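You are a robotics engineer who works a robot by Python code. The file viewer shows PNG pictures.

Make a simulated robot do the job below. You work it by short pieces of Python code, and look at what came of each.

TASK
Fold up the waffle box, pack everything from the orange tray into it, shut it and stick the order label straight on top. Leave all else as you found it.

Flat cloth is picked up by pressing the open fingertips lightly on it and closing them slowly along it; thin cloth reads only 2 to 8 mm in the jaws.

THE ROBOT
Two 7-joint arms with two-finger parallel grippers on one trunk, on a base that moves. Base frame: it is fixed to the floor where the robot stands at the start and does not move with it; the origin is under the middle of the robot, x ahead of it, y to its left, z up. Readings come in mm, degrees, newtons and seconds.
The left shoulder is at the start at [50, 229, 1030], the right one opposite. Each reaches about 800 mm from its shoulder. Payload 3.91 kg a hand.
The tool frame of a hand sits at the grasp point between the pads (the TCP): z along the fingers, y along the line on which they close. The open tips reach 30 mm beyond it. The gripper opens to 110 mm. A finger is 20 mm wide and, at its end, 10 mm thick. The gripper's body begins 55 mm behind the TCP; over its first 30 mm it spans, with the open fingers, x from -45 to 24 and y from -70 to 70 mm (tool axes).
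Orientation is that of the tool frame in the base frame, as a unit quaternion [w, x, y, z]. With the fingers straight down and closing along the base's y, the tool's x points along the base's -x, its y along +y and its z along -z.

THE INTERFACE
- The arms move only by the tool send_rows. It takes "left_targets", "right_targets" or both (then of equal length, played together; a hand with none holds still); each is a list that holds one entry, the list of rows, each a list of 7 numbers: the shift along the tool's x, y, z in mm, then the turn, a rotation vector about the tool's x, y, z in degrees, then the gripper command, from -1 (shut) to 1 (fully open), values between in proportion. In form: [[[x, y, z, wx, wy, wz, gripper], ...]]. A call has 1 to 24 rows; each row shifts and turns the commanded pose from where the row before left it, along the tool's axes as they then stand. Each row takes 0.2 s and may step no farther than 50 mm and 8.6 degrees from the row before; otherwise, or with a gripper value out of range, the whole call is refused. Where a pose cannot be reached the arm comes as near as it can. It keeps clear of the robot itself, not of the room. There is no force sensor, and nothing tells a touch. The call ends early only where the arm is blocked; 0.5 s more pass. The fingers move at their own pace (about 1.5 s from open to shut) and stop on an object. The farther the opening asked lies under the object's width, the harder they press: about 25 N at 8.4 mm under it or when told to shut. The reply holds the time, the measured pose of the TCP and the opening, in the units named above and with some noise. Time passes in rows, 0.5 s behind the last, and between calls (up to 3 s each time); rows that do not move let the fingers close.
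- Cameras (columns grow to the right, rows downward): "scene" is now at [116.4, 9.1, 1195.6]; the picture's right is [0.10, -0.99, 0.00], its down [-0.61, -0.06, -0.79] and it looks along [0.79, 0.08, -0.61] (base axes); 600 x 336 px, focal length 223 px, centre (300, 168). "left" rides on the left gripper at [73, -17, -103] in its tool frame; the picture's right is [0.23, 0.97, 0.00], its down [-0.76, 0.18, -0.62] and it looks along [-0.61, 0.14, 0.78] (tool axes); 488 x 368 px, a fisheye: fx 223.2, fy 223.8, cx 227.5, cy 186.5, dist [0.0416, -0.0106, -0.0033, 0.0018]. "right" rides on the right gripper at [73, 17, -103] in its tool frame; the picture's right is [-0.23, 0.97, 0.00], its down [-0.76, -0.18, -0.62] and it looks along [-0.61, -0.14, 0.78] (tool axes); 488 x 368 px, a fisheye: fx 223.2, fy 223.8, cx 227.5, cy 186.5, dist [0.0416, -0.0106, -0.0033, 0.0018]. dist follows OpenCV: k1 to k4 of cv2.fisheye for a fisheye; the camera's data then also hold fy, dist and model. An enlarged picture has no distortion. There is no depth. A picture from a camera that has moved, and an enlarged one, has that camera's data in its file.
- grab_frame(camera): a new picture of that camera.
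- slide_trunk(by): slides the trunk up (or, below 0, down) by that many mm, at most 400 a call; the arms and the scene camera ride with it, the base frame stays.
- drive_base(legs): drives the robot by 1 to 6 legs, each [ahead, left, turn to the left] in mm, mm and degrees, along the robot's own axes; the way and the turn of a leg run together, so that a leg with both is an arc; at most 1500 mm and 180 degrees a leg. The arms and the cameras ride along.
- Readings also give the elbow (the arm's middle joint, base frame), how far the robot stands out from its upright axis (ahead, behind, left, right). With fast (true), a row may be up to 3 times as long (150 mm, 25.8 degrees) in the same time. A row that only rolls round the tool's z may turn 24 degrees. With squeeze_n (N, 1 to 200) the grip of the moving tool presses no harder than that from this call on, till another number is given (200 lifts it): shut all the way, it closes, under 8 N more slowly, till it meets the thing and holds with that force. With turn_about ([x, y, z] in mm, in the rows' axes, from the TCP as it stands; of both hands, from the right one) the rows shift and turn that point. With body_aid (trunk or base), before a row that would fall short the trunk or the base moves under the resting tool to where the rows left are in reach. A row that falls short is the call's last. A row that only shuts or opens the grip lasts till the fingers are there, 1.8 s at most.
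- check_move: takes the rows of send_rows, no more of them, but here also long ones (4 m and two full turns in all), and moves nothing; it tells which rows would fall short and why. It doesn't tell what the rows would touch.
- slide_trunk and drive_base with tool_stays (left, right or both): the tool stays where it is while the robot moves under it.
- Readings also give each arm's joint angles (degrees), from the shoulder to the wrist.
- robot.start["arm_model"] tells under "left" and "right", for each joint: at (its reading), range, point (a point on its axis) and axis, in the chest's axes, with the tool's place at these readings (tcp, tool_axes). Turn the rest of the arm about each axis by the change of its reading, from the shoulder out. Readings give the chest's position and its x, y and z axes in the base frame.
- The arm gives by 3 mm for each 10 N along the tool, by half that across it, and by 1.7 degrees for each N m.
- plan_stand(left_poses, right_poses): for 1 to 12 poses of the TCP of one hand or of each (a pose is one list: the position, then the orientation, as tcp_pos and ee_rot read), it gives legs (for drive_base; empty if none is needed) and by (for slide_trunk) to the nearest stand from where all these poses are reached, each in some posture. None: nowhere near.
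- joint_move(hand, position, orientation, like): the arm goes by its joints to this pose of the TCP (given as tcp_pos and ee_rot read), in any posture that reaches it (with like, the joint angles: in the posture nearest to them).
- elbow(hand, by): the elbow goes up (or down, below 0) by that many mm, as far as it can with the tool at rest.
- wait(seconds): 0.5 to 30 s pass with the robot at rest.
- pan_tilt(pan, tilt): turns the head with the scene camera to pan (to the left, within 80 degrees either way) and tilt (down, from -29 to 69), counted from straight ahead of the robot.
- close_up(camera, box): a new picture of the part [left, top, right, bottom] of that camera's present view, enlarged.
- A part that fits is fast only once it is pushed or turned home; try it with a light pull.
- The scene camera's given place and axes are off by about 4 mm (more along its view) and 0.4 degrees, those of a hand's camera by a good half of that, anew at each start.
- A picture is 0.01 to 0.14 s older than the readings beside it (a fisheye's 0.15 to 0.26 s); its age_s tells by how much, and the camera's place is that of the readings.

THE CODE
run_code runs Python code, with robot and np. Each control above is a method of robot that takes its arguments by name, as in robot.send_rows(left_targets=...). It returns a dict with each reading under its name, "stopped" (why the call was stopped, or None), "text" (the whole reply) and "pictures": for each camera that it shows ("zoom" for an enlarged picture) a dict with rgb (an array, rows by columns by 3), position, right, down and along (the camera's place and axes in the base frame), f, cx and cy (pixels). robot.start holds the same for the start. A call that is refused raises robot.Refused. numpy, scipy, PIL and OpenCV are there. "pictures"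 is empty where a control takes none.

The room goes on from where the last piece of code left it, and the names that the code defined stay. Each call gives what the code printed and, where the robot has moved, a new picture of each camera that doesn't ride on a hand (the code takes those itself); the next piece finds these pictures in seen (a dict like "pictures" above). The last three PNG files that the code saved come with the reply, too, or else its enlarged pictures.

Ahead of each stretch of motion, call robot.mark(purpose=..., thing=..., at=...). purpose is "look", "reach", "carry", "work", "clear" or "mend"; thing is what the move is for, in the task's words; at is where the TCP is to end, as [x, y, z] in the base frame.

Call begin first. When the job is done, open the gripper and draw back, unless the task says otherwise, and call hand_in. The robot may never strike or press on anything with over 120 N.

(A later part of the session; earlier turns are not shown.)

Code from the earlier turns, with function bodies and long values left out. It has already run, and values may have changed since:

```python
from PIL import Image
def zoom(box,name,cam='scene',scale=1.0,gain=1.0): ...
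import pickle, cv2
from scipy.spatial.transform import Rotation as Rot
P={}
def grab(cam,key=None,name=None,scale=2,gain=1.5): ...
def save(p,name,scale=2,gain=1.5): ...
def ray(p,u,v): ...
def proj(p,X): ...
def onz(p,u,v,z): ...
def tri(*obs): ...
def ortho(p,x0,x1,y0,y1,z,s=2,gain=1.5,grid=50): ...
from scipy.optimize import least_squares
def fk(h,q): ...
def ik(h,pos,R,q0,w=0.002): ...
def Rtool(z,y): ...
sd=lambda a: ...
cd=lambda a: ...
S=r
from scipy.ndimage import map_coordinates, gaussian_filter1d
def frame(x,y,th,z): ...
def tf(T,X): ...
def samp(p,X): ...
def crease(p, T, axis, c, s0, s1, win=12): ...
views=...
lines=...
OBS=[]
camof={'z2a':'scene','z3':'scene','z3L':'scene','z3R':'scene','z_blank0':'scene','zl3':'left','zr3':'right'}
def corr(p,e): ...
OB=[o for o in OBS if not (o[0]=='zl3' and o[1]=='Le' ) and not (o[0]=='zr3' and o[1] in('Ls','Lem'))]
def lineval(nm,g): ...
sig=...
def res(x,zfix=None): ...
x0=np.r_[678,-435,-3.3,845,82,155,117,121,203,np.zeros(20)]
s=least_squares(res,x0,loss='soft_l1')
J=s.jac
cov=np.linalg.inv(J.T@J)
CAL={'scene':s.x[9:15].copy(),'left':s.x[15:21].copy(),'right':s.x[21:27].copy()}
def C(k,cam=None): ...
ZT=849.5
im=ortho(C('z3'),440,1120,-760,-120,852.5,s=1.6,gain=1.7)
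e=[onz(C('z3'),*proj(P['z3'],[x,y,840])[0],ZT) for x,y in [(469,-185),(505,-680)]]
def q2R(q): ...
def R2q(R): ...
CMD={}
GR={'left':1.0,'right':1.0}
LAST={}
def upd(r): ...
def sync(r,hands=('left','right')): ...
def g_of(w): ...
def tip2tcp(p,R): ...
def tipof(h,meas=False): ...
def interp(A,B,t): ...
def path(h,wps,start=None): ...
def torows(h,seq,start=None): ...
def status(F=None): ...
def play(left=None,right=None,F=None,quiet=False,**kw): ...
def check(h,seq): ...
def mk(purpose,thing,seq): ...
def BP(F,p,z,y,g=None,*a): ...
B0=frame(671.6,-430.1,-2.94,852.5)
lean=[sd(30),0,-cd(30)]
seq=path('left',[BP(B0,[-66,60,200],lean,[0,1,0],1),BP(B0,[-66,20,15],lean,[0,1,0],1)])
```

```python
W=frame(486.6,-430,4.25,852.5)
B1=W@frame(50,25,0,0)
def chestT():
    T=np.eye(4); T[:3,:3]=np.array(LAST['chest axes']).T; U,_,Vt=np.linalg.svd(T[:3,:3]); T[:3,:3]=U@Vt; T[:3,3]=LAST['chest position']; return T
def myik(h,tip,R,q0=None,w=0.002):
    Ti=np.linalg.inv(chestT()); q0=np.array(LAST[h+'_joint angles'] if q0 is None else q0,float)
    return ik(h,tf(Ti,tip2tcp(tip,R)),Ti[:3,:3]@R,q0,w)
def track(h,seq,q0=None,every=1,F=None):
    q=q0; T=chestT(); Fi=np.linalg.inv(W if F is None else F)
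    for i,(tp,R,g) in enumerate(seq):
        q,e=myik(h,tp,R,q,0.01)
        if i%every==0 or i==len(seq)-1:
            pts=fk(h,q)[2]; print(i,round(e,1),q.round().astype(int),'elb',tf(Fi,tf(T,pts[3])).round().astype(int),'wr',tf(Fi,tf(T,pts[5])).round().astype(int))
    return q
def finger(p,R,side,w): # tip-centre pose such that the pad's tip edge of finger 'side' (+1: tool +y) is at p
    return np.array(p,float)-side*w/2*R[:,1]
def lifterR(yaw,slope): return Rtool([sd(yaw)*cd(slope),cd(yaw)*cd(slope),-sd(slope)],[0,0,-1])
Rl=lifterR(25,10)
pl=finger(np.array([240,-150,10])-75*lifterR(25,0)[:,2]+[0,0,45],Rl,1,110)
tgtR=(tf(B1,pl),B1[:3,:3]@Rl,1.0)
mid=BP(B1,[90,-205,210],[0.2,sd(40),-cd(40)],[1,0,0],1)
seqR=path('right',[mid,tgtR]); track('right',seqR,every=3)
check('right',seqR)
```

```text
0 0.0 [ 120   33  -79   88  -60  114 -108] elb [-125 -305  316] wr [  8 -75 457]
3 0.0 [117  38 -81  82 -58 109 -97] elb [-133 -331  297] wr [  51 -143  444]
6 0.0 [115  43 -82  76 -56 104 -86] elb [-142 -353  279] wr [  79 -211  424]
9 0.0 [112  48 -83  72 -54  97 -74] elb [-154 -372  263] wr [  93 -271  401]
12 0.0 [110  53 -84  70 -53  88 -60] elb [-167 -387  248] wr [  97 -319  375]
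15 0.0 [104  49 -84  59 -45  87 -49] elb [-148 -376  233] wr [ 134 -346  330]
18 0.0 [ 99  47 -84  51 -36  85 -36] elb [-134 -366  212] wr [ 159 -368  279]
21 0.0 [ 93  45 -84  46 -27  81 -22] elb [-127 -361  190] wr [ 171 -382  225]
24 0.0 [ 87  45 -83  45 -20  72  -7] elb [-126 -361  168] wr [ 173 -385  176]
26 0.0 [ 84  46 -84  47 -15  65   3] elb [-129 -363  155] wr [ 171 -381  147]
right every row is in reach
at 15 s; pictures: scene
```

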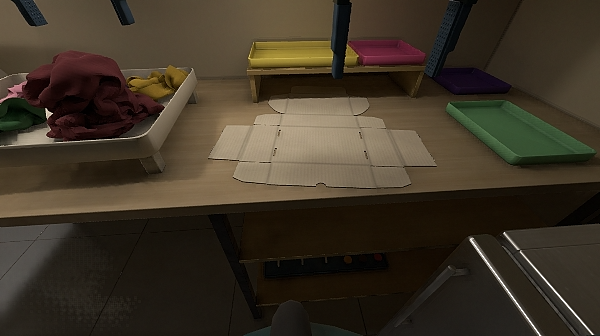

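```python
lean=[sd(35),0,-cd(35)]
seqL=path('left',[BP(B0,[-62,250,230],[sd(10),0,-cd(10)],[0,1,0],1,18),BP(B0,[-62,60,110],lean,[0,1,0],1,22),BP(B0,[-62,25,40],lean,[0,1,0],1,18),BP(B0,[-62,25,14],lean,[0,1,0],1,9)])
print(len(seqL),len(seqR)); track('left',seqL,every=4)
ia=np.unique(np.linspace(0,26,24).round().astype(int))
def check2(sl,sr):
    n=max(len(sl),len(sr)); sl=sl+[sl[-1]]*(n-len(sl)); sr=sr+[sr[-1]]*(n-len(sr))
    idx=np.unique(np.linspace(0,n-1,min(24,n)).round().astype(int))
    r=robot.check_move(left_targets=[torows('left',[sl[i] for i in idx])[0]],right_targets=[torows('right',[sr[i] for i in idx])[0]]); print(r['text']); return 'fall short' not in r['text']
if check2(seqL,seqR):
    mk('reach','waffle box blank',seqL); play(seqL,seqR,F=B0)
    grab('scene','s4','a.png'); grab('left','l4','b.png',gain=1); grab('right','r4','c.png',gain=1)
```

```text
27 27
0 0.0 [ 133   29 -109   55  -62  113 -155] elb [-142  440  362] wr [108 337 494]
4 0.0 [ 130   26 -107   60  -63  104 -152] elb [-129  425  357] wr [113 285 467]
8 0.0 [ 128   24 -106   67  -65   94 -146] elb [-119  413  352] wr [106 231 434]
12 0.0 [ 128   23 -107   83  -72   79 -130] elb [-115  406  351] wr [ 64 166 380]
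16 0.0 [ 127   16 -110   92  -83   68 -112] elb [-104  372  352] wr [ 24 102 321]
20 0.0 [ 123    8 -113   94  -93   63  -98] elb [-90 330 341] wr [  4  55 262]
24 0.0 [ 119    3 -116   94  -99   60  -92] elb [-76 304 319] wr [  1  34 212]
26 0.0 [ 117    3 -117   94 -101   59  -90] elb [-72 302 311] wr [  1  34 194]
every row is in reach
left tip [-62.2  25.9  12.9] meas-cmd [-0.2  0.9 -1.1] rot [-0.   0.2  0.3] w 110.1 q [ 117    2 -118   94 -101   58  -90] elb [ 390 -135 1168]
right tip [  96.8 -159.9  109.5] meas-cmd [-1.8 -0.5  0.4] rot [ 0.1 -0.  -0. ] w 109.9 q [ 89  46 -95  47  -5  64  -1] elb [ 385 -803 1026]
at 21 s; pictures: scene, a.png, b.png, c.png
```

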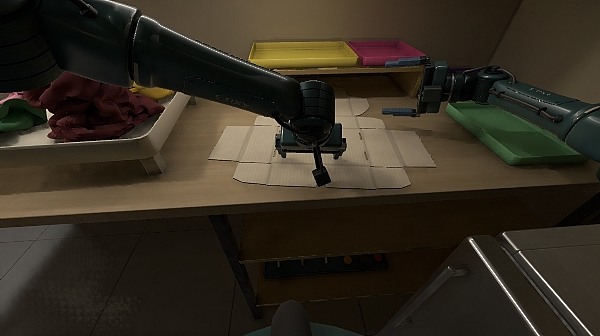

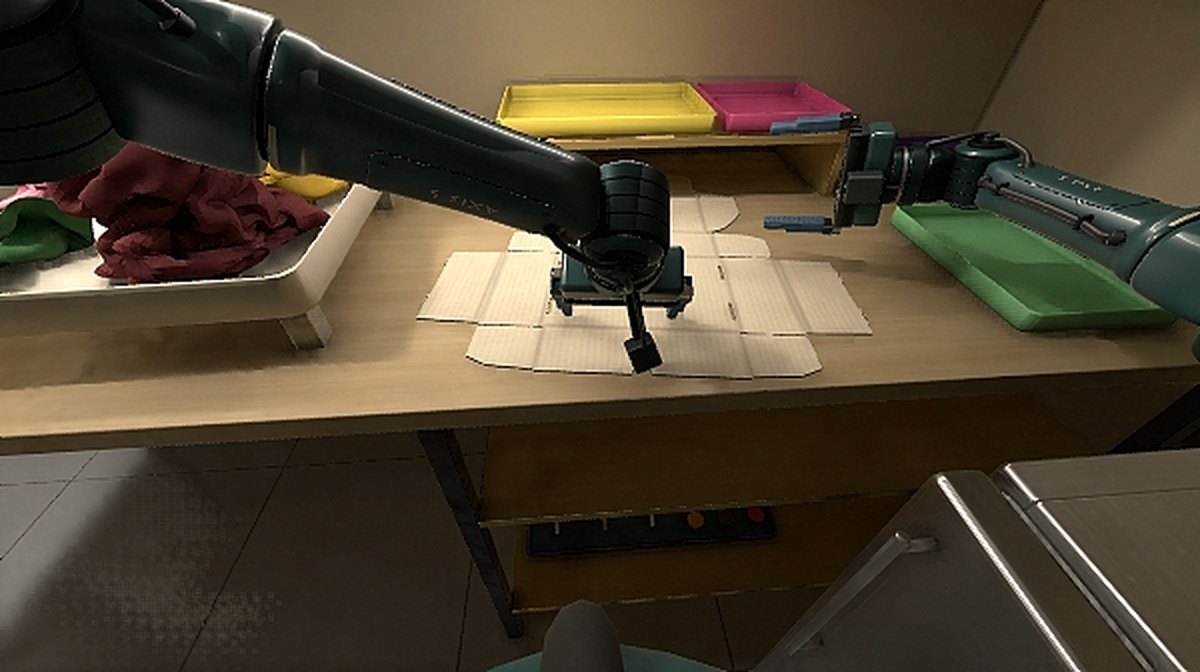

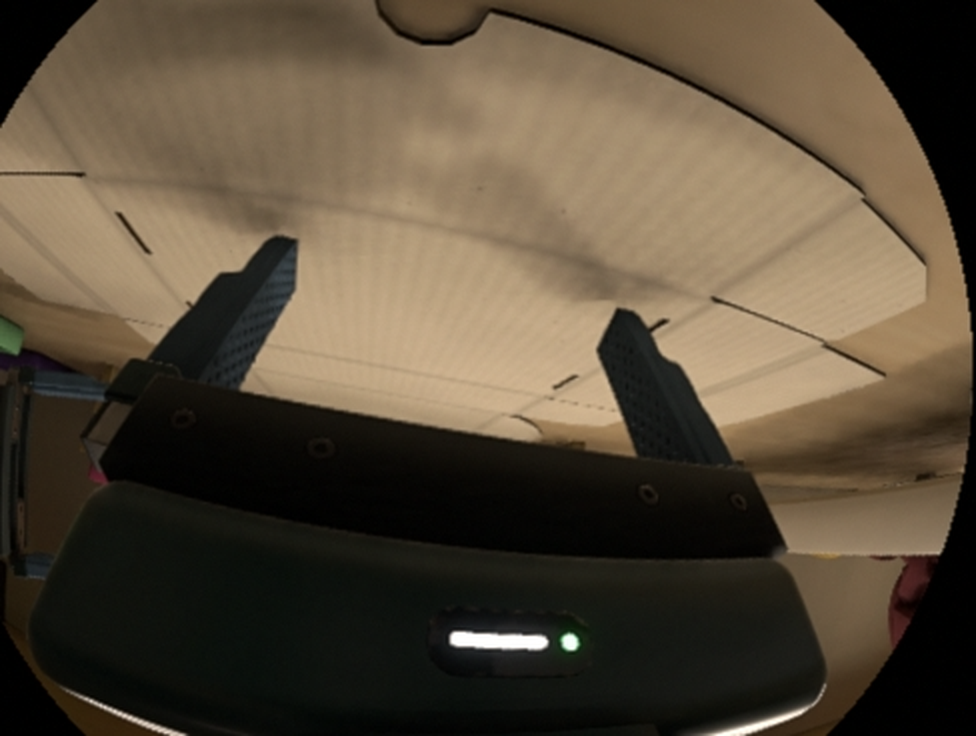

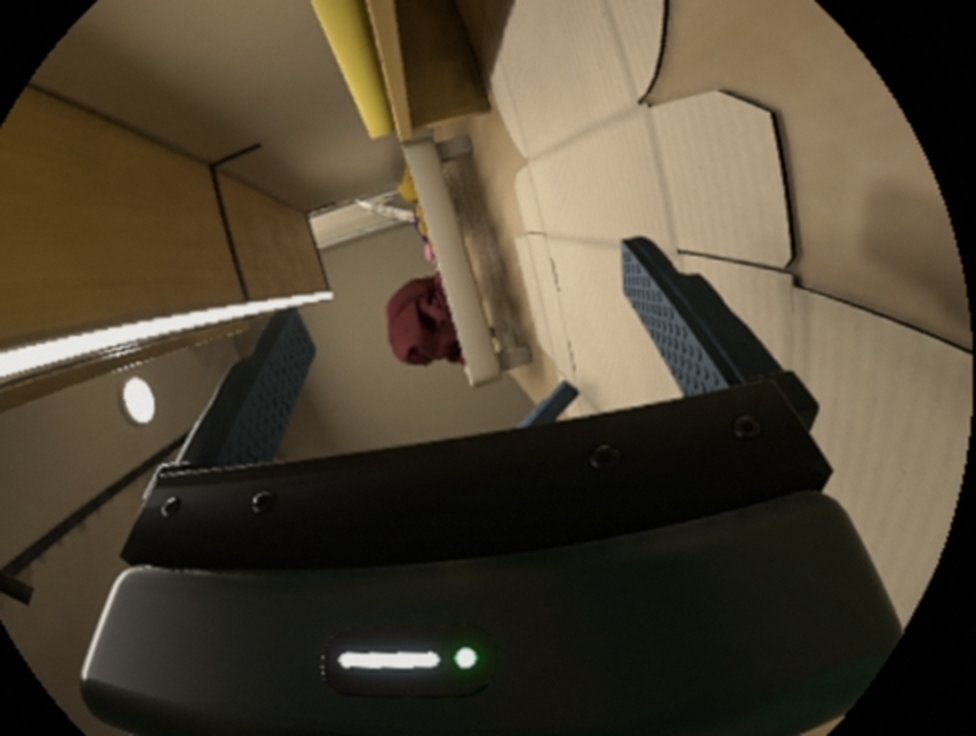

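```python
P['z4a']=zoom([370,45,530,135],'a.png',scale=2,gain=2.5)
P['z4b']=zoom([260,70,370,195],'b.png',scale=2,gain=2.0)
P['zl4']=zoom([100,60,380,200],'x.png',cam='left'); P['zr4']=zoom([250,0,450,200],'x.png',cam='right')
mk('reach','waffle box blank',path('left',[BP(B0,[-62,25,3],lean,[0,1,0],1)]))
for wz in (8,6,4,2,0):
    play(path('left',[BP(B0,[-62,25,wz],lean,[0,1,0],1,6)]),quiet=True)
    d=tipof('left',True)[0]-tipof('left')[0]; print(wz,d.round(2),tipof('left',True)[0].round(2))
    if d[2]>0.4: break
status(B0)
```

```text
8 [-0.71  0.08 -1.07] [ 610.25 -401.87  859.43]
6 [-0.52  0.08  0.9 ] [ 610.45 -401.87  859.4 ]
left tip [-62.5  25.1   6.9] meas-cmd [-0.5  0.1  0.9] rot [-0.1  0.1  0.2] w 110.1 q [ 117    2 -119   94 -101   58  -89] elb [ 395 -138 1164]
right tip [  96.7 -159.8  109.4] meas-cmd [-1.9 -0.4  0.3] rot [0.1 0.1 0.1] w 109.9 q [ 89  46 -95  47  -5  64  -1] elb [ 385 -803 1026]
at 22 s; pictures: scene, a.png, b.png, x.png
```

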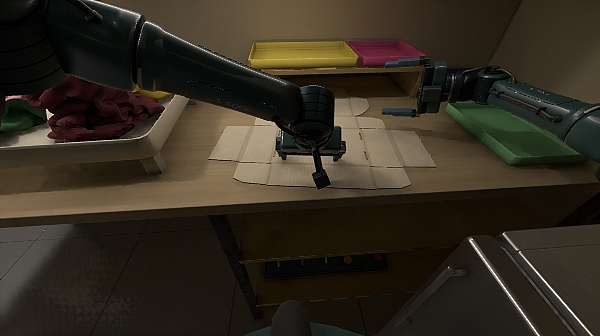

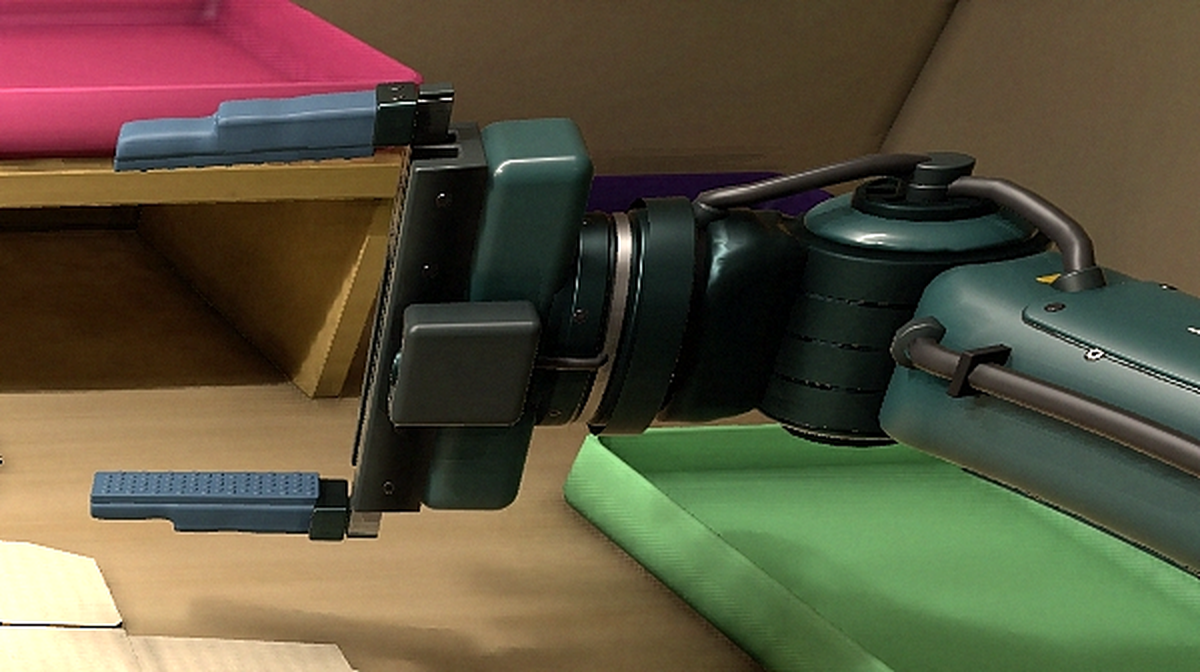

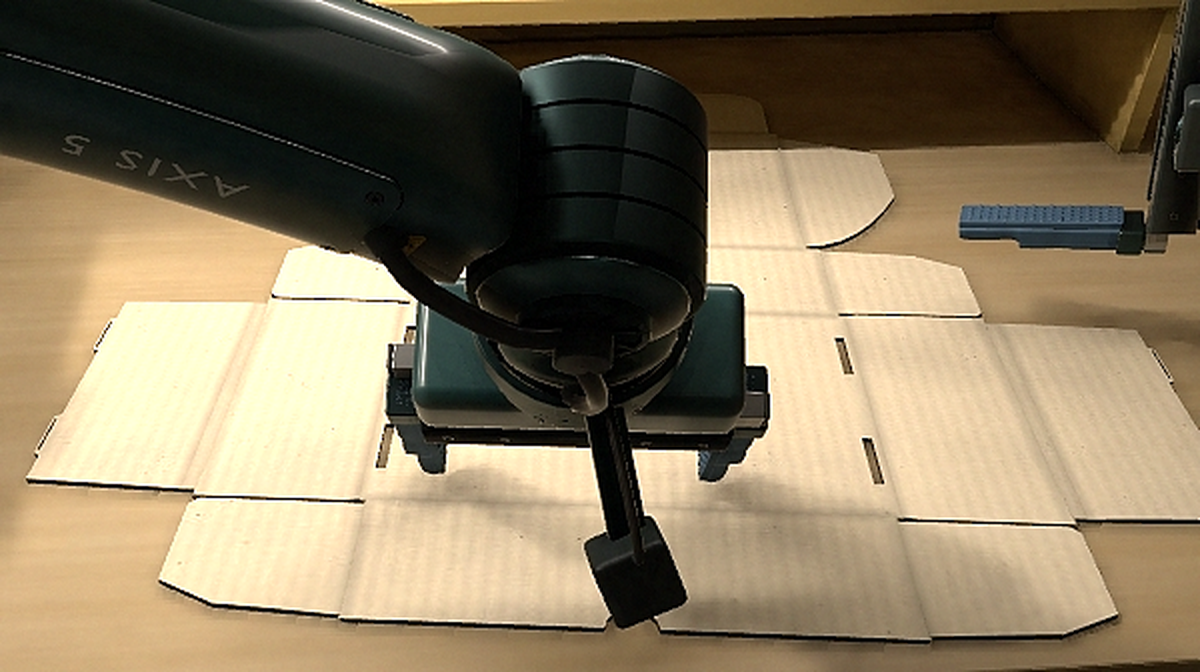

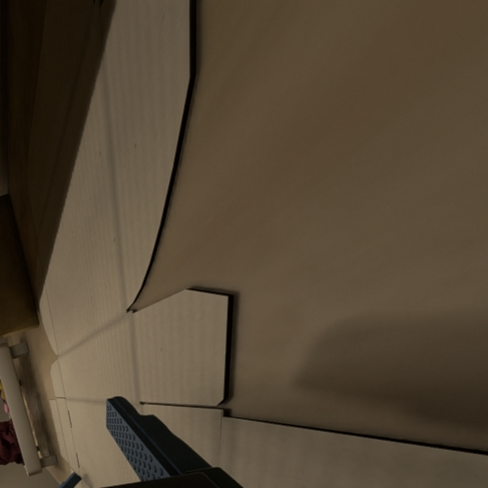

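```python
sq=path('left',[BP(B0,[-62,25,3.5],lean,[0,1,0],1,6)])
mk('work','waffle box blank',sq); play(sq,F=B0); print(tipof('left',True)[0])
P['zl5']=zoom([100,90,350,190],'a.png',cam='left',scale=2)
```

```text
left tip [-62.5  25.1   6.8] meas-cmd [-0.5  0.1  3.3] rot [ 0.  -0.2  0.2] w 110.1 q [ 117    2 -119   94 -102   58  -89] elb [ 395 -138 1164]
right tip [  96.3 -159.8  109.9] meas-cmd [-2.3 -0.4  0.7] rot [ 0.1 -0.1  0.1] w 109.9 q [ 89  46 -95  47  -5  64  -1] elb [ 385 -803 1026]
[ 610.46 -401.82  859.28]
at 23 s; pictures: scene, a.png
```

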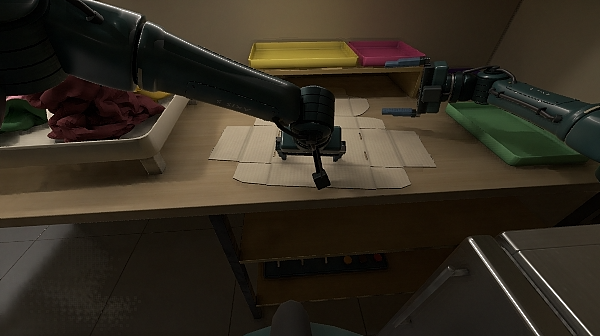

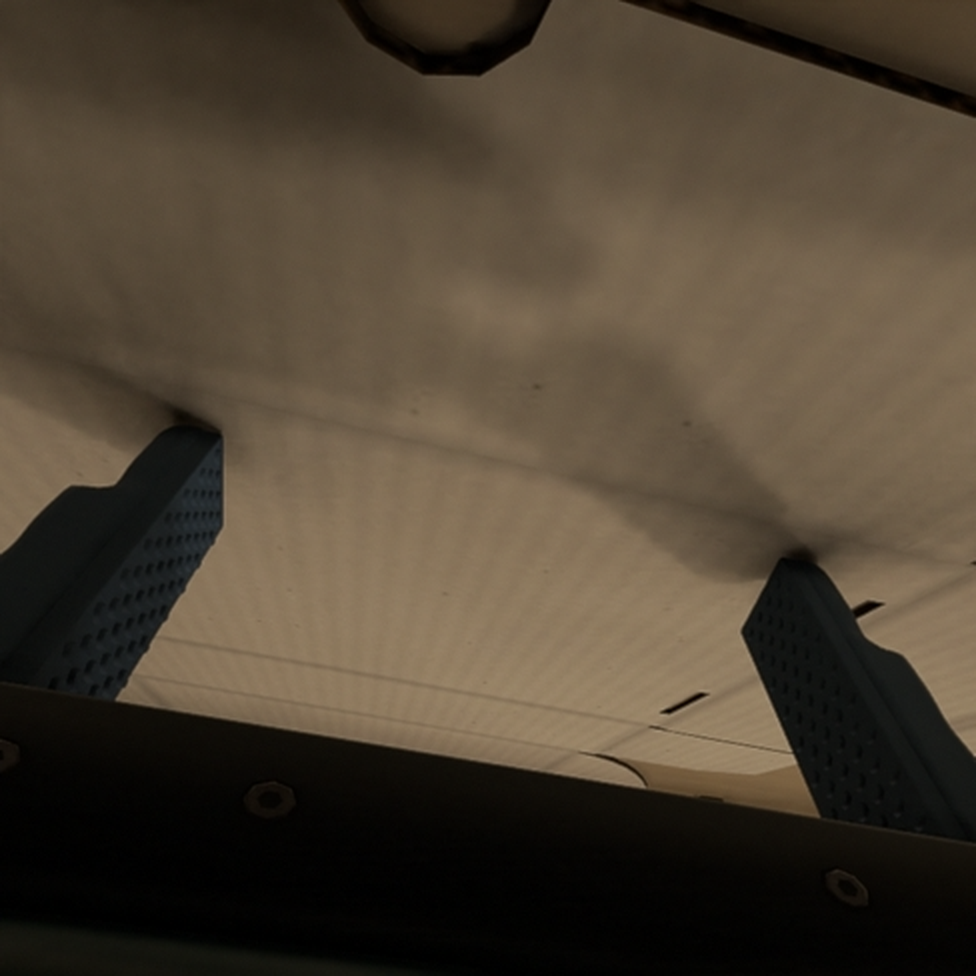

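```python
ZB=853.6; ZT=850.6
camof.update(zl5='left',zl4='left',zr4='right')
for k,segs in (('zl5',{'F':[(-10,20),(25,55),(95,110)],'B':[(0,40),(60,100)]}),('zl4',{'F':[(-10,20),(25,55),(95,110)],'B':[(0,40),(60,100)]}),('zr4',{'Re':[(95,150)],'T':[(-90,-50),(-25,25)]})):
    for nm,ss in segs.items():
        for sg in ss:
            ax,c,_=lines[nm]; o=crease(P[k],frame(671.6,-430.1,-2.94,ZB),ax,c if nm!='T' else 154,*sg,win=9)
            if o is not None and o[2]<-0.008:
                print(k,nm,sg,o[1]); 
                if nm in('F','Re'): OB.append((k,nm,ax,o[0]))
s=least_squares(lambda x:res(x,ZB),s.x,loss='soft_l1'); print(s.x[:9]); print(s.x[9:27].reshape(3,6)); print(s.fun[len(OB)-8:len(OB)])
CAL={'scene':s.x[9:15].copy(),'left':s.x[15:21].copy(),'right':s.x[21:27].copy()}
B0=frame(*s.x[:3],ZB); W=frame(486.0,-430,4.25,ZB); B1=W@frame(50,25,0,0)
tp,Rh=tipof('left'); rel=np.linalg.inv(B0)@np.block([[Rh,tp[:,None]],[np.zeros((1,3)),np.ones((1,1))]]); print(rel[:3,3])
def slide(t):
    a=np.linalg.inv(W)@B0; th0=np.degrees(np.arctan2(a[1,0],a[0,0])); t2=np.clip((t-0.12)/0.68,0,1); t2=t2*t2*(3-2*t2)
    T=W@frame(a[0,3]+(50-a[0,3])*t,a[1,3]+(25-a[1,3])*t2,th0*(1-t2),0)@rel
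    return (T[:3,3],T[:3,:3],1.0)
sq=[slide(t) for t in np.linspace(0,0.4,7)[1:]]
mk('carry','waffle box blank',[slide(1)]); play(sq,F=W)
P['z6']=zoom([180,80,445,230],'a.png',scale=2,gain=1.7); grab('left','l6','b.png',gain=1)
```

```text
zl5 F (-10, 20) -86.0
zl5 F (25, 55) -86.0
zl5 F (95, 110) -85.5
zl5 B (60, 100) 76.0
zl4 F (-10, 20) -83.75
zl4 F (25, 55) -84.0
zl4 F (95, 110) -83.75
zl4 B (0, 40) 76.0
zl4 B (60, 100) 76.25
zr4 Re (95, 150) -121.75
zr4 T (-90, -50) 156.5
zr4 T (-25, 25) 155.75
[ 672.3  -430.41   -2.97  853.56   81.42  154.14  114.9   118.2   198.41]
[[-4.61 -4.37  2.11  0.36  0.06 -0.14]
 [-1.76  2.34 -0.9   0.03  0.02 -0.  ]
 [-1.19  1.58  2.86  0.   -0.17 -0.13]]
[-1.   -2.04 -2.1  -1.17  1.72  1.14  1.55 -0.04]
[-62.73  25.24   2.4 ]
left tip [72.3 30.8  3.4] meas-cmd [1.3 0.4 1. ] rot [-0.1 -0.6 -0.1] w 110.1 q [ 120    3 -118  106 -105   62  -76] elb [ 383 -131 1178]
right tip [ 260.8 -184.6  108.5] meas-cmd [-2.2 -0.2  0.4] rot [ 0.1 -0.1  0.1] w 109.9 q [ 89  46 -95  47  -5  64  -1] elb [ 385 -803 1026]
at 24 s; pictures: scene, a.png, b.png
```

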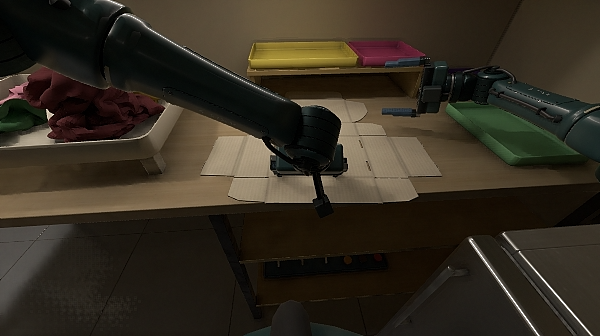

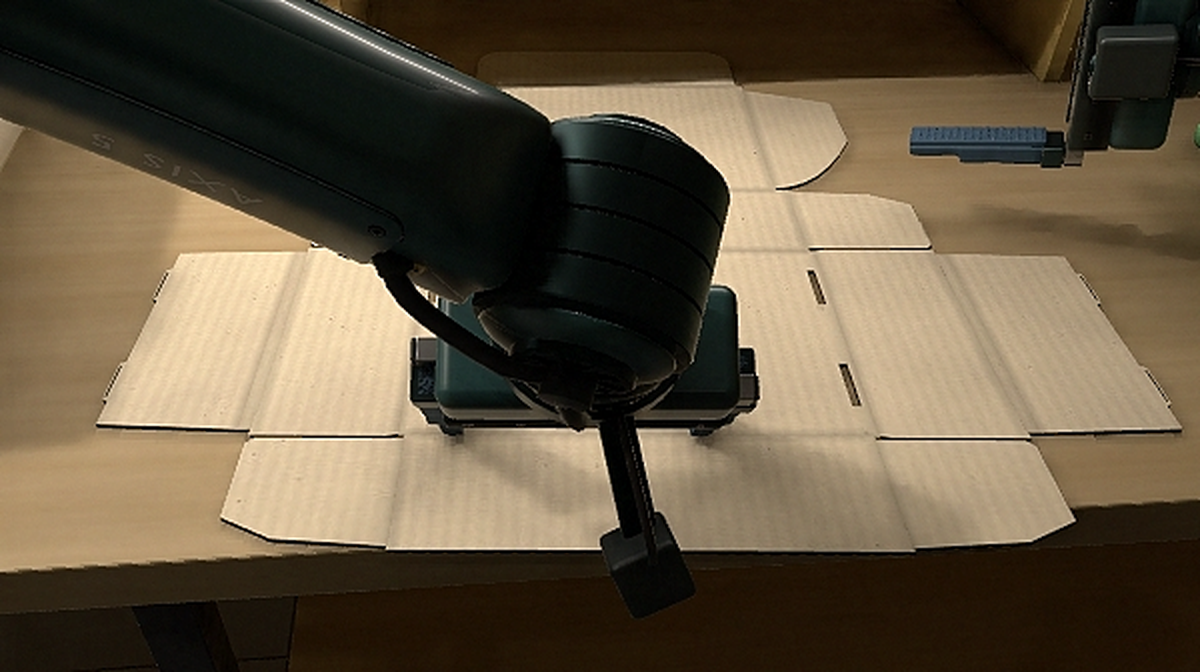

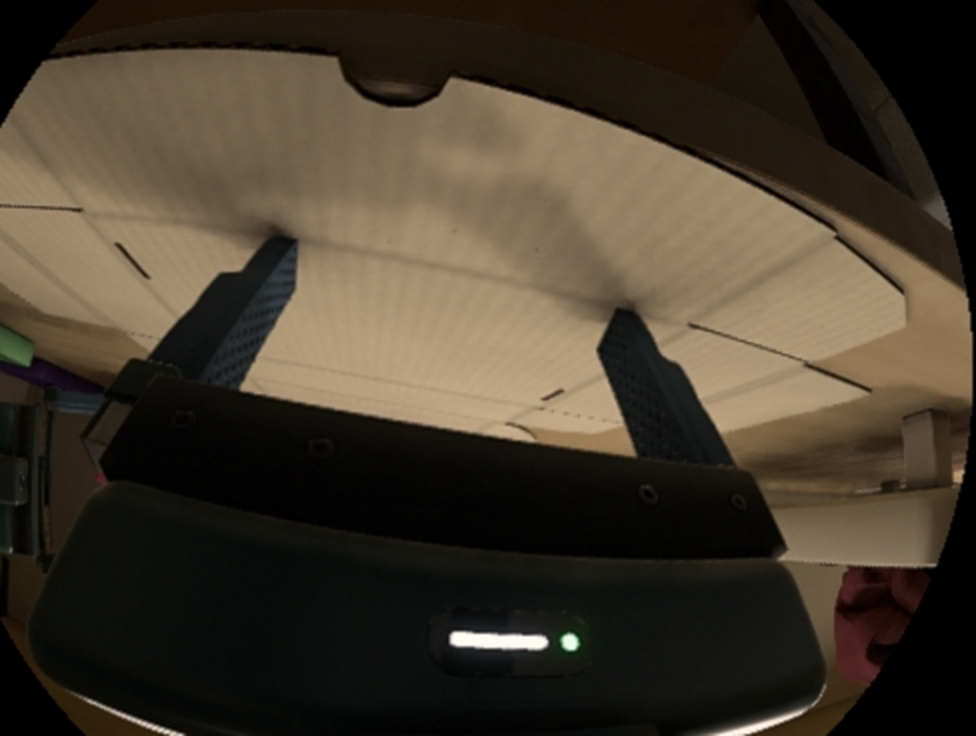

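```python
def orthoF(p,F,u0,u1,v0,v1,w=0,s=2,gain=1.5,grid=25,lab=50):
    us=u1-(np.arange(int((u1-u0)*s))+.5)/s; vs=v1-(np.arange(int((v1-v0)*s))+.5)/s
    U,V=np.meshgrid(us,vs,indexing='ij')
    uv=(proj(p,tf(F,np.stack([U.ravel(),V.ravel(),np.full(U.size,w)],1)))-0.5).astype(np.float32)
    im=cv2.remap(p['rgb'],uv[:,0].reshape(U.shape),uv[:,1].reshape(U.shape),cv2.INTER_CUBIC)
    im=np.ascontiguousarray(np.clip(im.astype(float)*gain,0,255).astype(np.uint8))
    if grid:
        for x in np.arange(np.ceil(u0/grid)*grid,u1,grid):
            r=int((u1-x)*s)
            if x%lab==0: cv2.putText(im,str(int(x)),(2,r+4),0,0.4,(0,255,255),1)
            for y in np.arange(np.ceil(v0/grid)*grid,v1,grid):
                cv2.drawMarker(im,(int((v1-y)*s),r),(0,120,255),cv2.MARKER_CROSS,5 if (x%lab==0 and y%lab==0) else 2,1)
        for y in np.arange(np.ceil(v0/lab)*lab,v1,lab): cv2.putText(im,str(int(y)),(int((v1-y)*s)-12,12),0,0.4,(0,255,255),1)
    return im
def zoom(box,name=None,cam='scene',scale=1.0,gain=1.0):
    z=robot.close_up(camera=cam,box=box)['pictures']['zoom']; z['cam']=cam
    if name: save(z,name,scale,gain)
    return z
def grab(cam,key=None,name=None,scale=2,gain=1.5):
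    p=robot.grab_frame(camera=cam)['pictures'][cam]; p['cam']=cam
    if key: P[key]=p
    if name: save(p,name,scale,gain)
    return p
Image.fromarray(orthoF(C('z3'),B0,-170,400,-290,290,s=2,gain=1.7)).save('a.png')
camof['z6']='scene'; camof['l6']='left'
Image.fromarray(orthoF(C('z6'),W,-60,420,-290,310,s=2,gain=1.7)).save('b.png')
a=np.linalg.inv(W)@B0; print(a[:3,3]); T=np.eye(4); T[:3,3],T[:3,:3],_=slide(0.4); a=np.linalg.inv(W)@T@np.linalg.inv(rel); print('expected',a[:3,3],np.degrees(np.arctan2(a[1,0],a[0,0])))
```

```text
[185.76 -14.22   0.  ]
expected [131.46   0.26  -0.  ] -4.55456317394415
at 24 s; pictures: a.png, b.png
```

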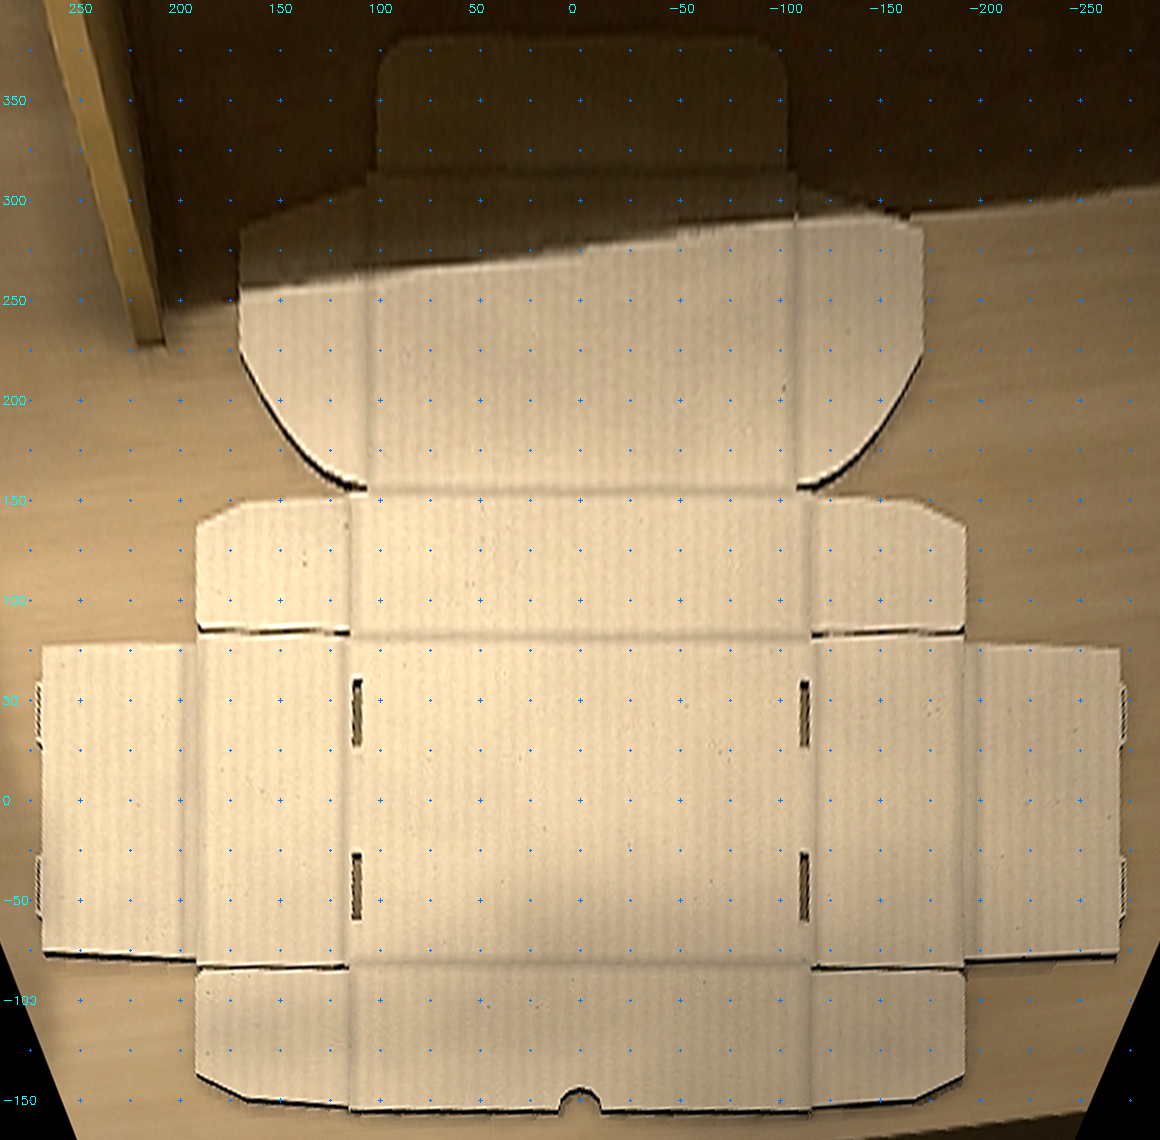

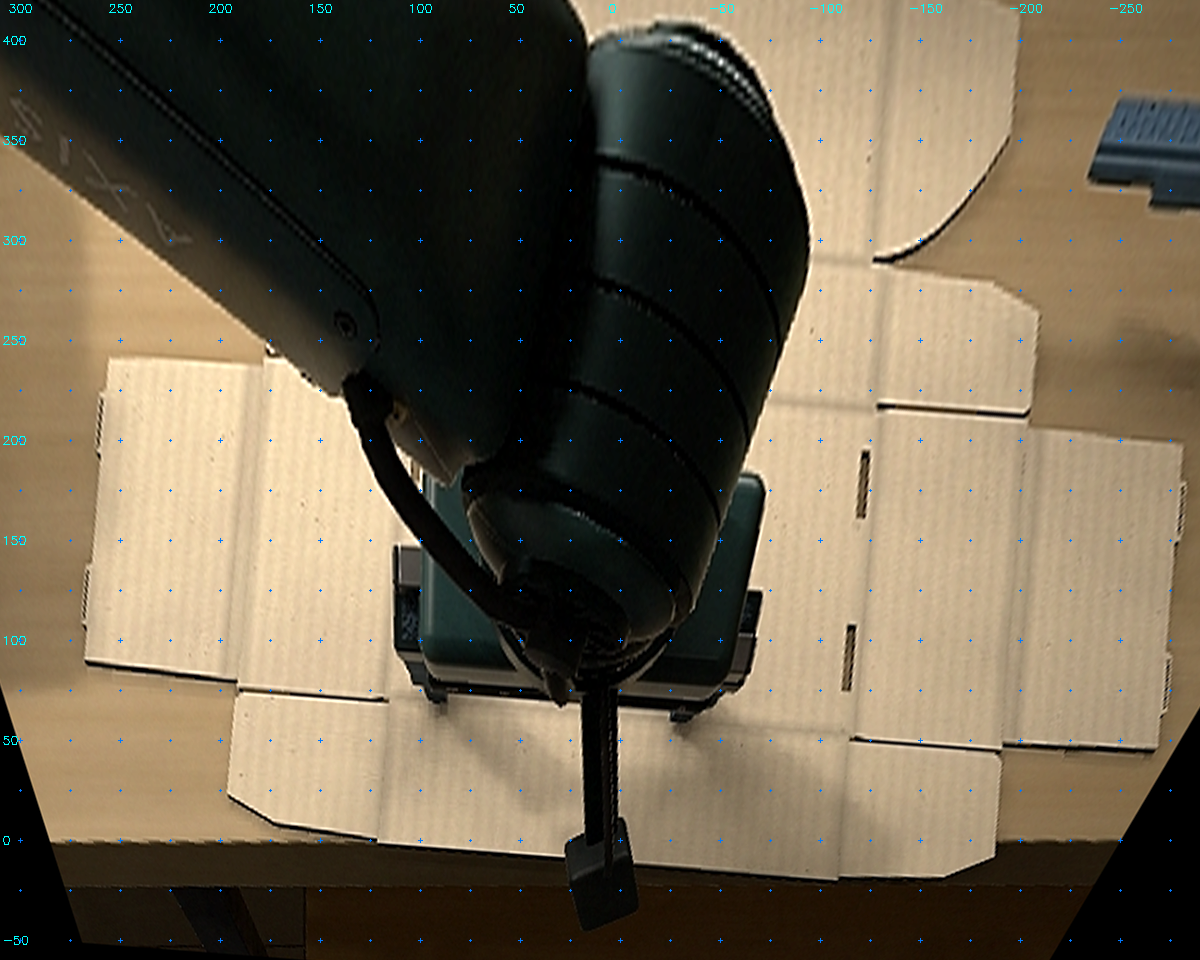

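```python
def T4(p,R): T=np.eye(4); T[:3,:3]=R; T[:3,3]=p; return T
Bc=W@frame(143.5,-6,-4.7,0)
rel=np.linalg.inv(Bc)@T4(*tipof('left'))
def slide2(t):
    t2=np.clip(t/0.62,0,1)
    T=W@frame(143.5+(49-143.5)*t,-6+(27+6)*t2,-4.7*(1-t2),0)@rel
    return (T[:3,3],T[:3,:3],1.0)
sq=[slide2(t) for t in np.linspace(0,1,13)[1:]]
mk('carry','waffle box blank',sq); play(sq,F=W)
P['z7']=zoom([150,80,470,260],'a.png',scale=2,gain=1.7); grab('left','l7','b.png',gain=1); grab('right','r7','c.png',gain=1)
```

```text
left tip [-26.   58.    2.5] meas-cmd [0.3 0.7 0.1] rot [ 0.2 -0.4  0.2] w 110.1 q [ 126    2 -114  124 -103   71  -55] elb [ 367 -138 1204]
right tip [ 260.9 -184.5  108.2] meas-cmd [-2.1 -0.1  0.2] rot [0.1 0.  0.1] w 109.9 q [ 89  46 -95  47  -5  64  -1] elb [ 386 -800 1023]
at 27 s; pictures: scene, a.png, b.png, c.png
```

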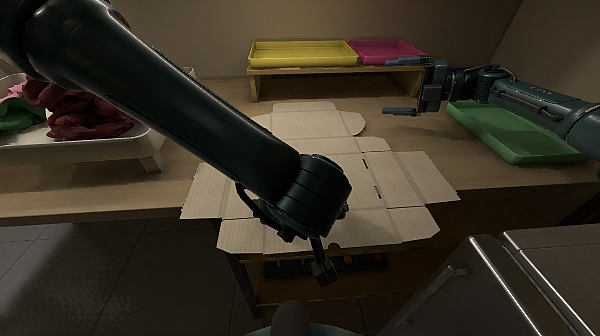

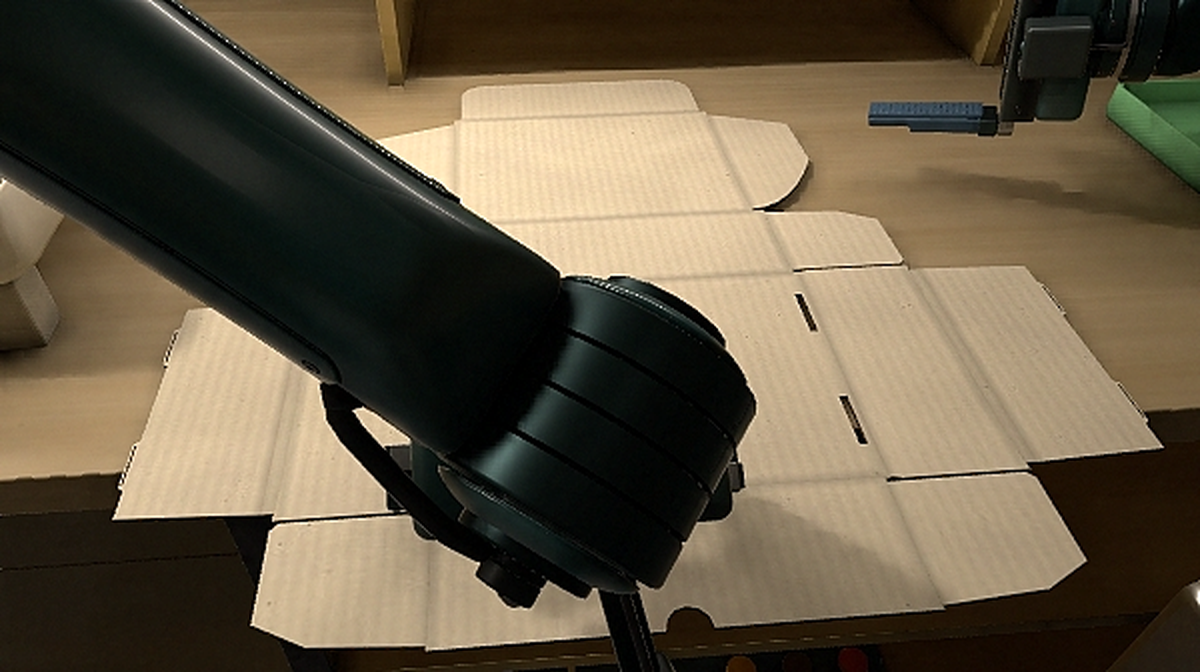

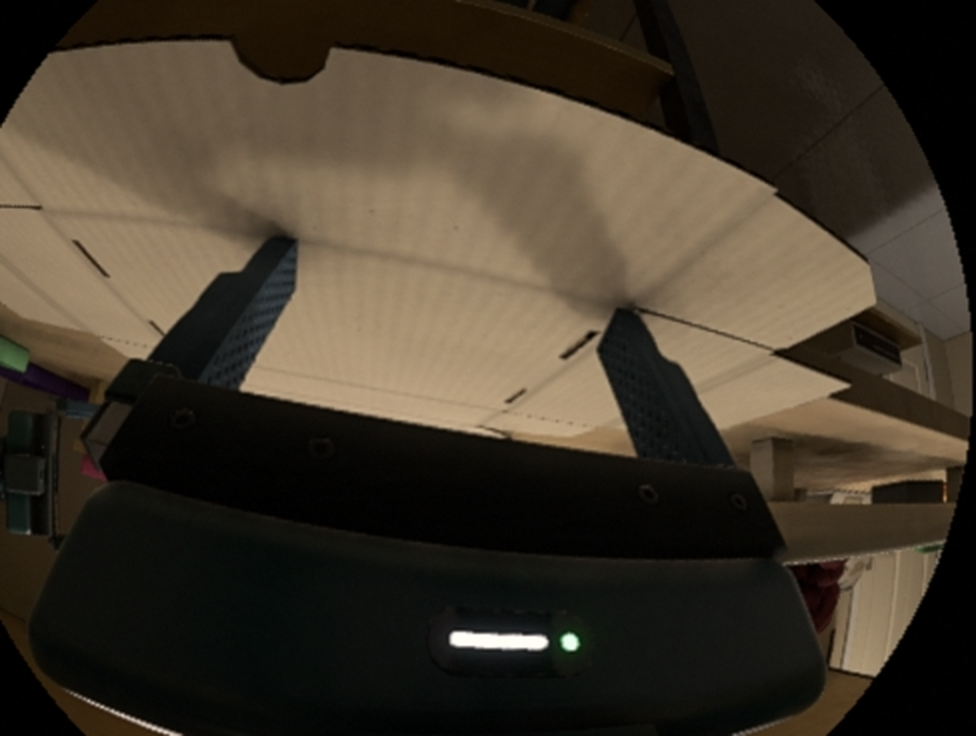

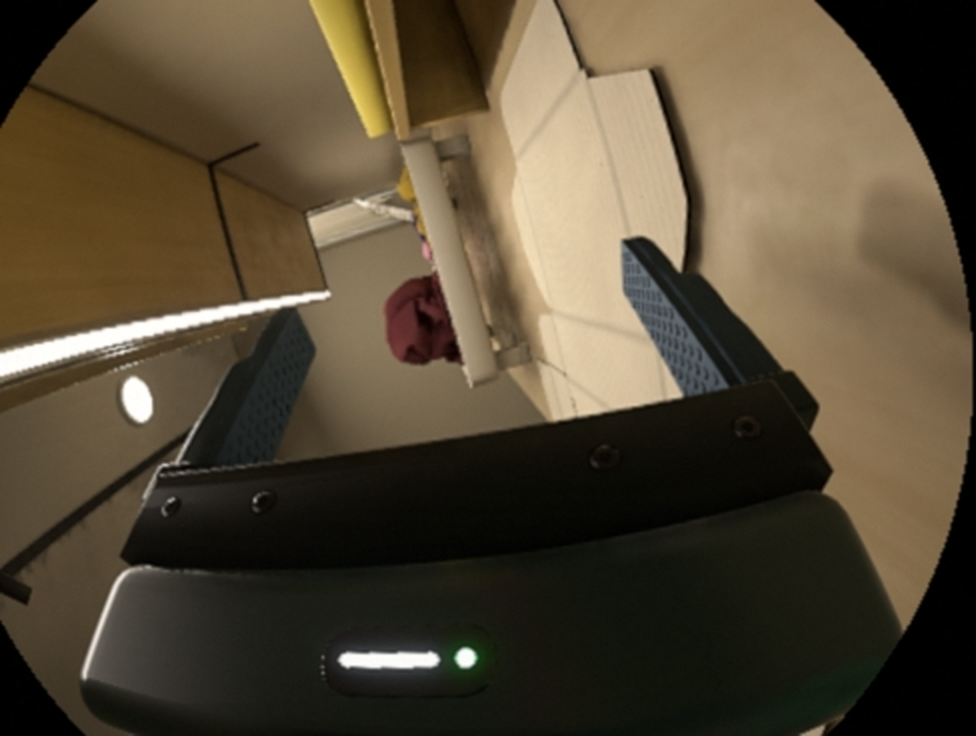

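```python
def hinge(p,a,deg):
    R=Rot.from_rotvec(np.array(a,float)*np.radians(deg)).as_matrix(); p=np.array(p,float); return T4(p-R@p,R)
HW=-1.5
def panels(st):
    g=lambda k:st.get(k,0.0)
    B=st.get('W',W)@frame(g('u'),g('v'),g('th'),g('w'))
    if g('tilt'): B=W@hinge([0,0,-3],[0,-1,0],g('tilt'))@np.linalg.inv(W)@B
    T={'base':B}; O={'base':[(-81.4,-118.2),(-81.4,118.2),(81.4,118.2),(81.4,-118.2)]}
    T['F']=B@hinge([-81.4,0,HW],[0,1,0],g('F')); O['F']=[(-81.4,-115.3),(-154,-115.3),(-154,-10),(-147,-7),(-144,0),(-147,7),(-154,10),(-154,115.3),(-81.4,115.3)]
    T['B']=B@hinge([81.4,0,HW],[0,-1,0],g('B')); O['B']=[(81.4,-115),(154,-115),(154,115),(81.4,115)]
    T['lid']=T['B']@hinge([154.2,0,HW],[0,-1,0],g('lid')); O['lid']=[(154.2,-107),(313,-107),(313,107),(154.2,107)]
    T['tuck']=T['lid']@hinge([313,0,HW],[0,-1,0],g('tuck')); O['tuck']=[(313,-103),(364,-101),(376,-96),(381,-87),(381,87),(376,96),(364,101),(313,103)]
    for n,s in(('L',1),('R',-1)):
        for wl,su in(('F',-1),('B',1)):
            k='e'+wl+n; T[k]=T[wl]@hinge([0,115*s,HW],[s,0,0],g(k)); O[k]=[(su*a,s*b) for a,b in[(85,115),(152,115),(149,167),(137,191.5),(87,191.5),(85,189)]]
        k='f'+n; T[k]=T['lid']@hinge([0,107*s,HW],[s,0,0],g(k)); O[k]=[(a,s*b) for a,b in[(157.5,107),(159,120),(167,132),(190,151),(225,170.5),(287,170.5),(307,107)]]
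        k='o'+n; T[k]=B@hinge([0,118.2*s,HW],[s,0,0],g(k)); O[k]=[(a,s*b) for a,b in[(-82,118.2),(-82,191.8),(82,191.8),(82,118.2)]]
        k2='s'+n; T[k2]=T[k]@hinge([0,191.8*s,HW],[s,0,0],g('i'+n)/2); O[k2]=[(a,s*b) for a,b in[(-78.5,191.8),(-78.5,198.4),(78.5,198.4),(78.5,191.8)]]
        k='i'+n; T[k]=T[k2]@hinge([0,198.4*s,HW],[s,0,0],g(k)/2); O[k]=[(a,s*b) for a,b in[(-78.5,198.4),(-76,269),(-59,269),(-57,272.5),(-29,272.5),(-27,269),(27,269),(29,272.5),(57,272.5),(59,269),(76,269),(78.5,198.4)]]
        for su in(-1,1):
            k=f'slot{n}{su}'; T[k]=B; O[k]=[(su*26,s*109.3),(su*60,s*109.3),(su*60,s*114),(su*26,s*114)]
    return T,O
def overlay(p,st,name,scale=2,gain=1.7,only=None,extra=None):
    c=C(p); im=cv2.resize(np.clip(c['rgb'].astype(float)*gain,0,255).astype(np.uint8),None,fx=scale,fy=scale,interpolation=cv2.INTER_CUBIC)
    T,O=panels(st); polys=[tf(T[k],[(a,b,0) for a,b in O[k]+[O[k][0]]]) for k in O if not only or k in only]+(extra or [])
    for X in polys:
        X=np.array(X,float); X=np.concatenate([np.linspace(X[i],X[i+1],12) for i in range(len(X)-1)])
        ok=((X-c['position'])@c['along'])>(5 if c.get('model')!='fisheye' else -20)
        uv=proj(c,X)*scale-0.5
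        for i in range(len(X)-1):
            if ok[i] and ok[i+1] and np.abs(uv[i:i+2]).max()<5000: cv2.line(im,tuple((uv[i]*8).astype(int).tolist()),tuple((uv[i+1]*8).astype(int).tolist()),(0,255,0),1,cv2.LINE_AA,3)
    Image.fromarray(im).save(name)
def fit(st,keys,obs,scale=2,verbose=True):
    """obs: (pic,panel,(u,v[,w]),(px,py))"""
    cs=[C(o[0]) for o in obs]
    def f(x):
        s2=dict(st); s2.update(zip(keys,x)); T,_=panels(s2); out=[]
        for c,(k,pn,pt,px) in zip(cs,obs):
            o,d=ray(c,px[0]/scale,px[1]/scale); X=tf(T[pn],(*pt,0) if len(pt)==2 else pt)-o; out+=list(X-d*(X@d))
        return np.r_[out,0.003*(x-x0)]
    x0=np.array([st.get(k,0.0) for k in keys],float); r=least_squares(f,x0); s2=dict(st); s2.update({k:round(float(v),1) for k,v in zip(keys,r.x)})
    if verbose: print({k:s2[k] for k in keys},'res',np.linalg.norm(r.fun[:3*len(obs)].reshape(-1,3),axis=1).round(1))
    return s2
ST=fit({'u':49,'v':0},['u','v','th','tilt'],[('z7','base',(-83,-117),(888,479)),('z7','base',(83,-116),(794,271)),('z7','iR',(-76,-269),(1163,447)),('z7','iR',(76,-269),(1024,266)),('z7','iL',(-76,269),(114,518)),('z7','iL',(76,269),(187,309)),('z7','eFL',(-137,191.5),(250,624)),('z7','eFR',(-137,-191.5),(1086,560))])
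overlay('z7',ST,'a.png'); P['zr7']=zoom([230,0,420,220],cam='right'); overlay('zr7',ST,'b.png',gain=1.5); overlay('l7',ST,'c.png',gain=1)
```

```text
{'u': 49.1, 'v': 5.4, 'th': 0.3, 'tilt': 1.9} res [0.7 0.2 0.5 0.4 0.6 0.6 0.8 0.7]
at 27 s; pictures: a.png, b.png, c.png
```

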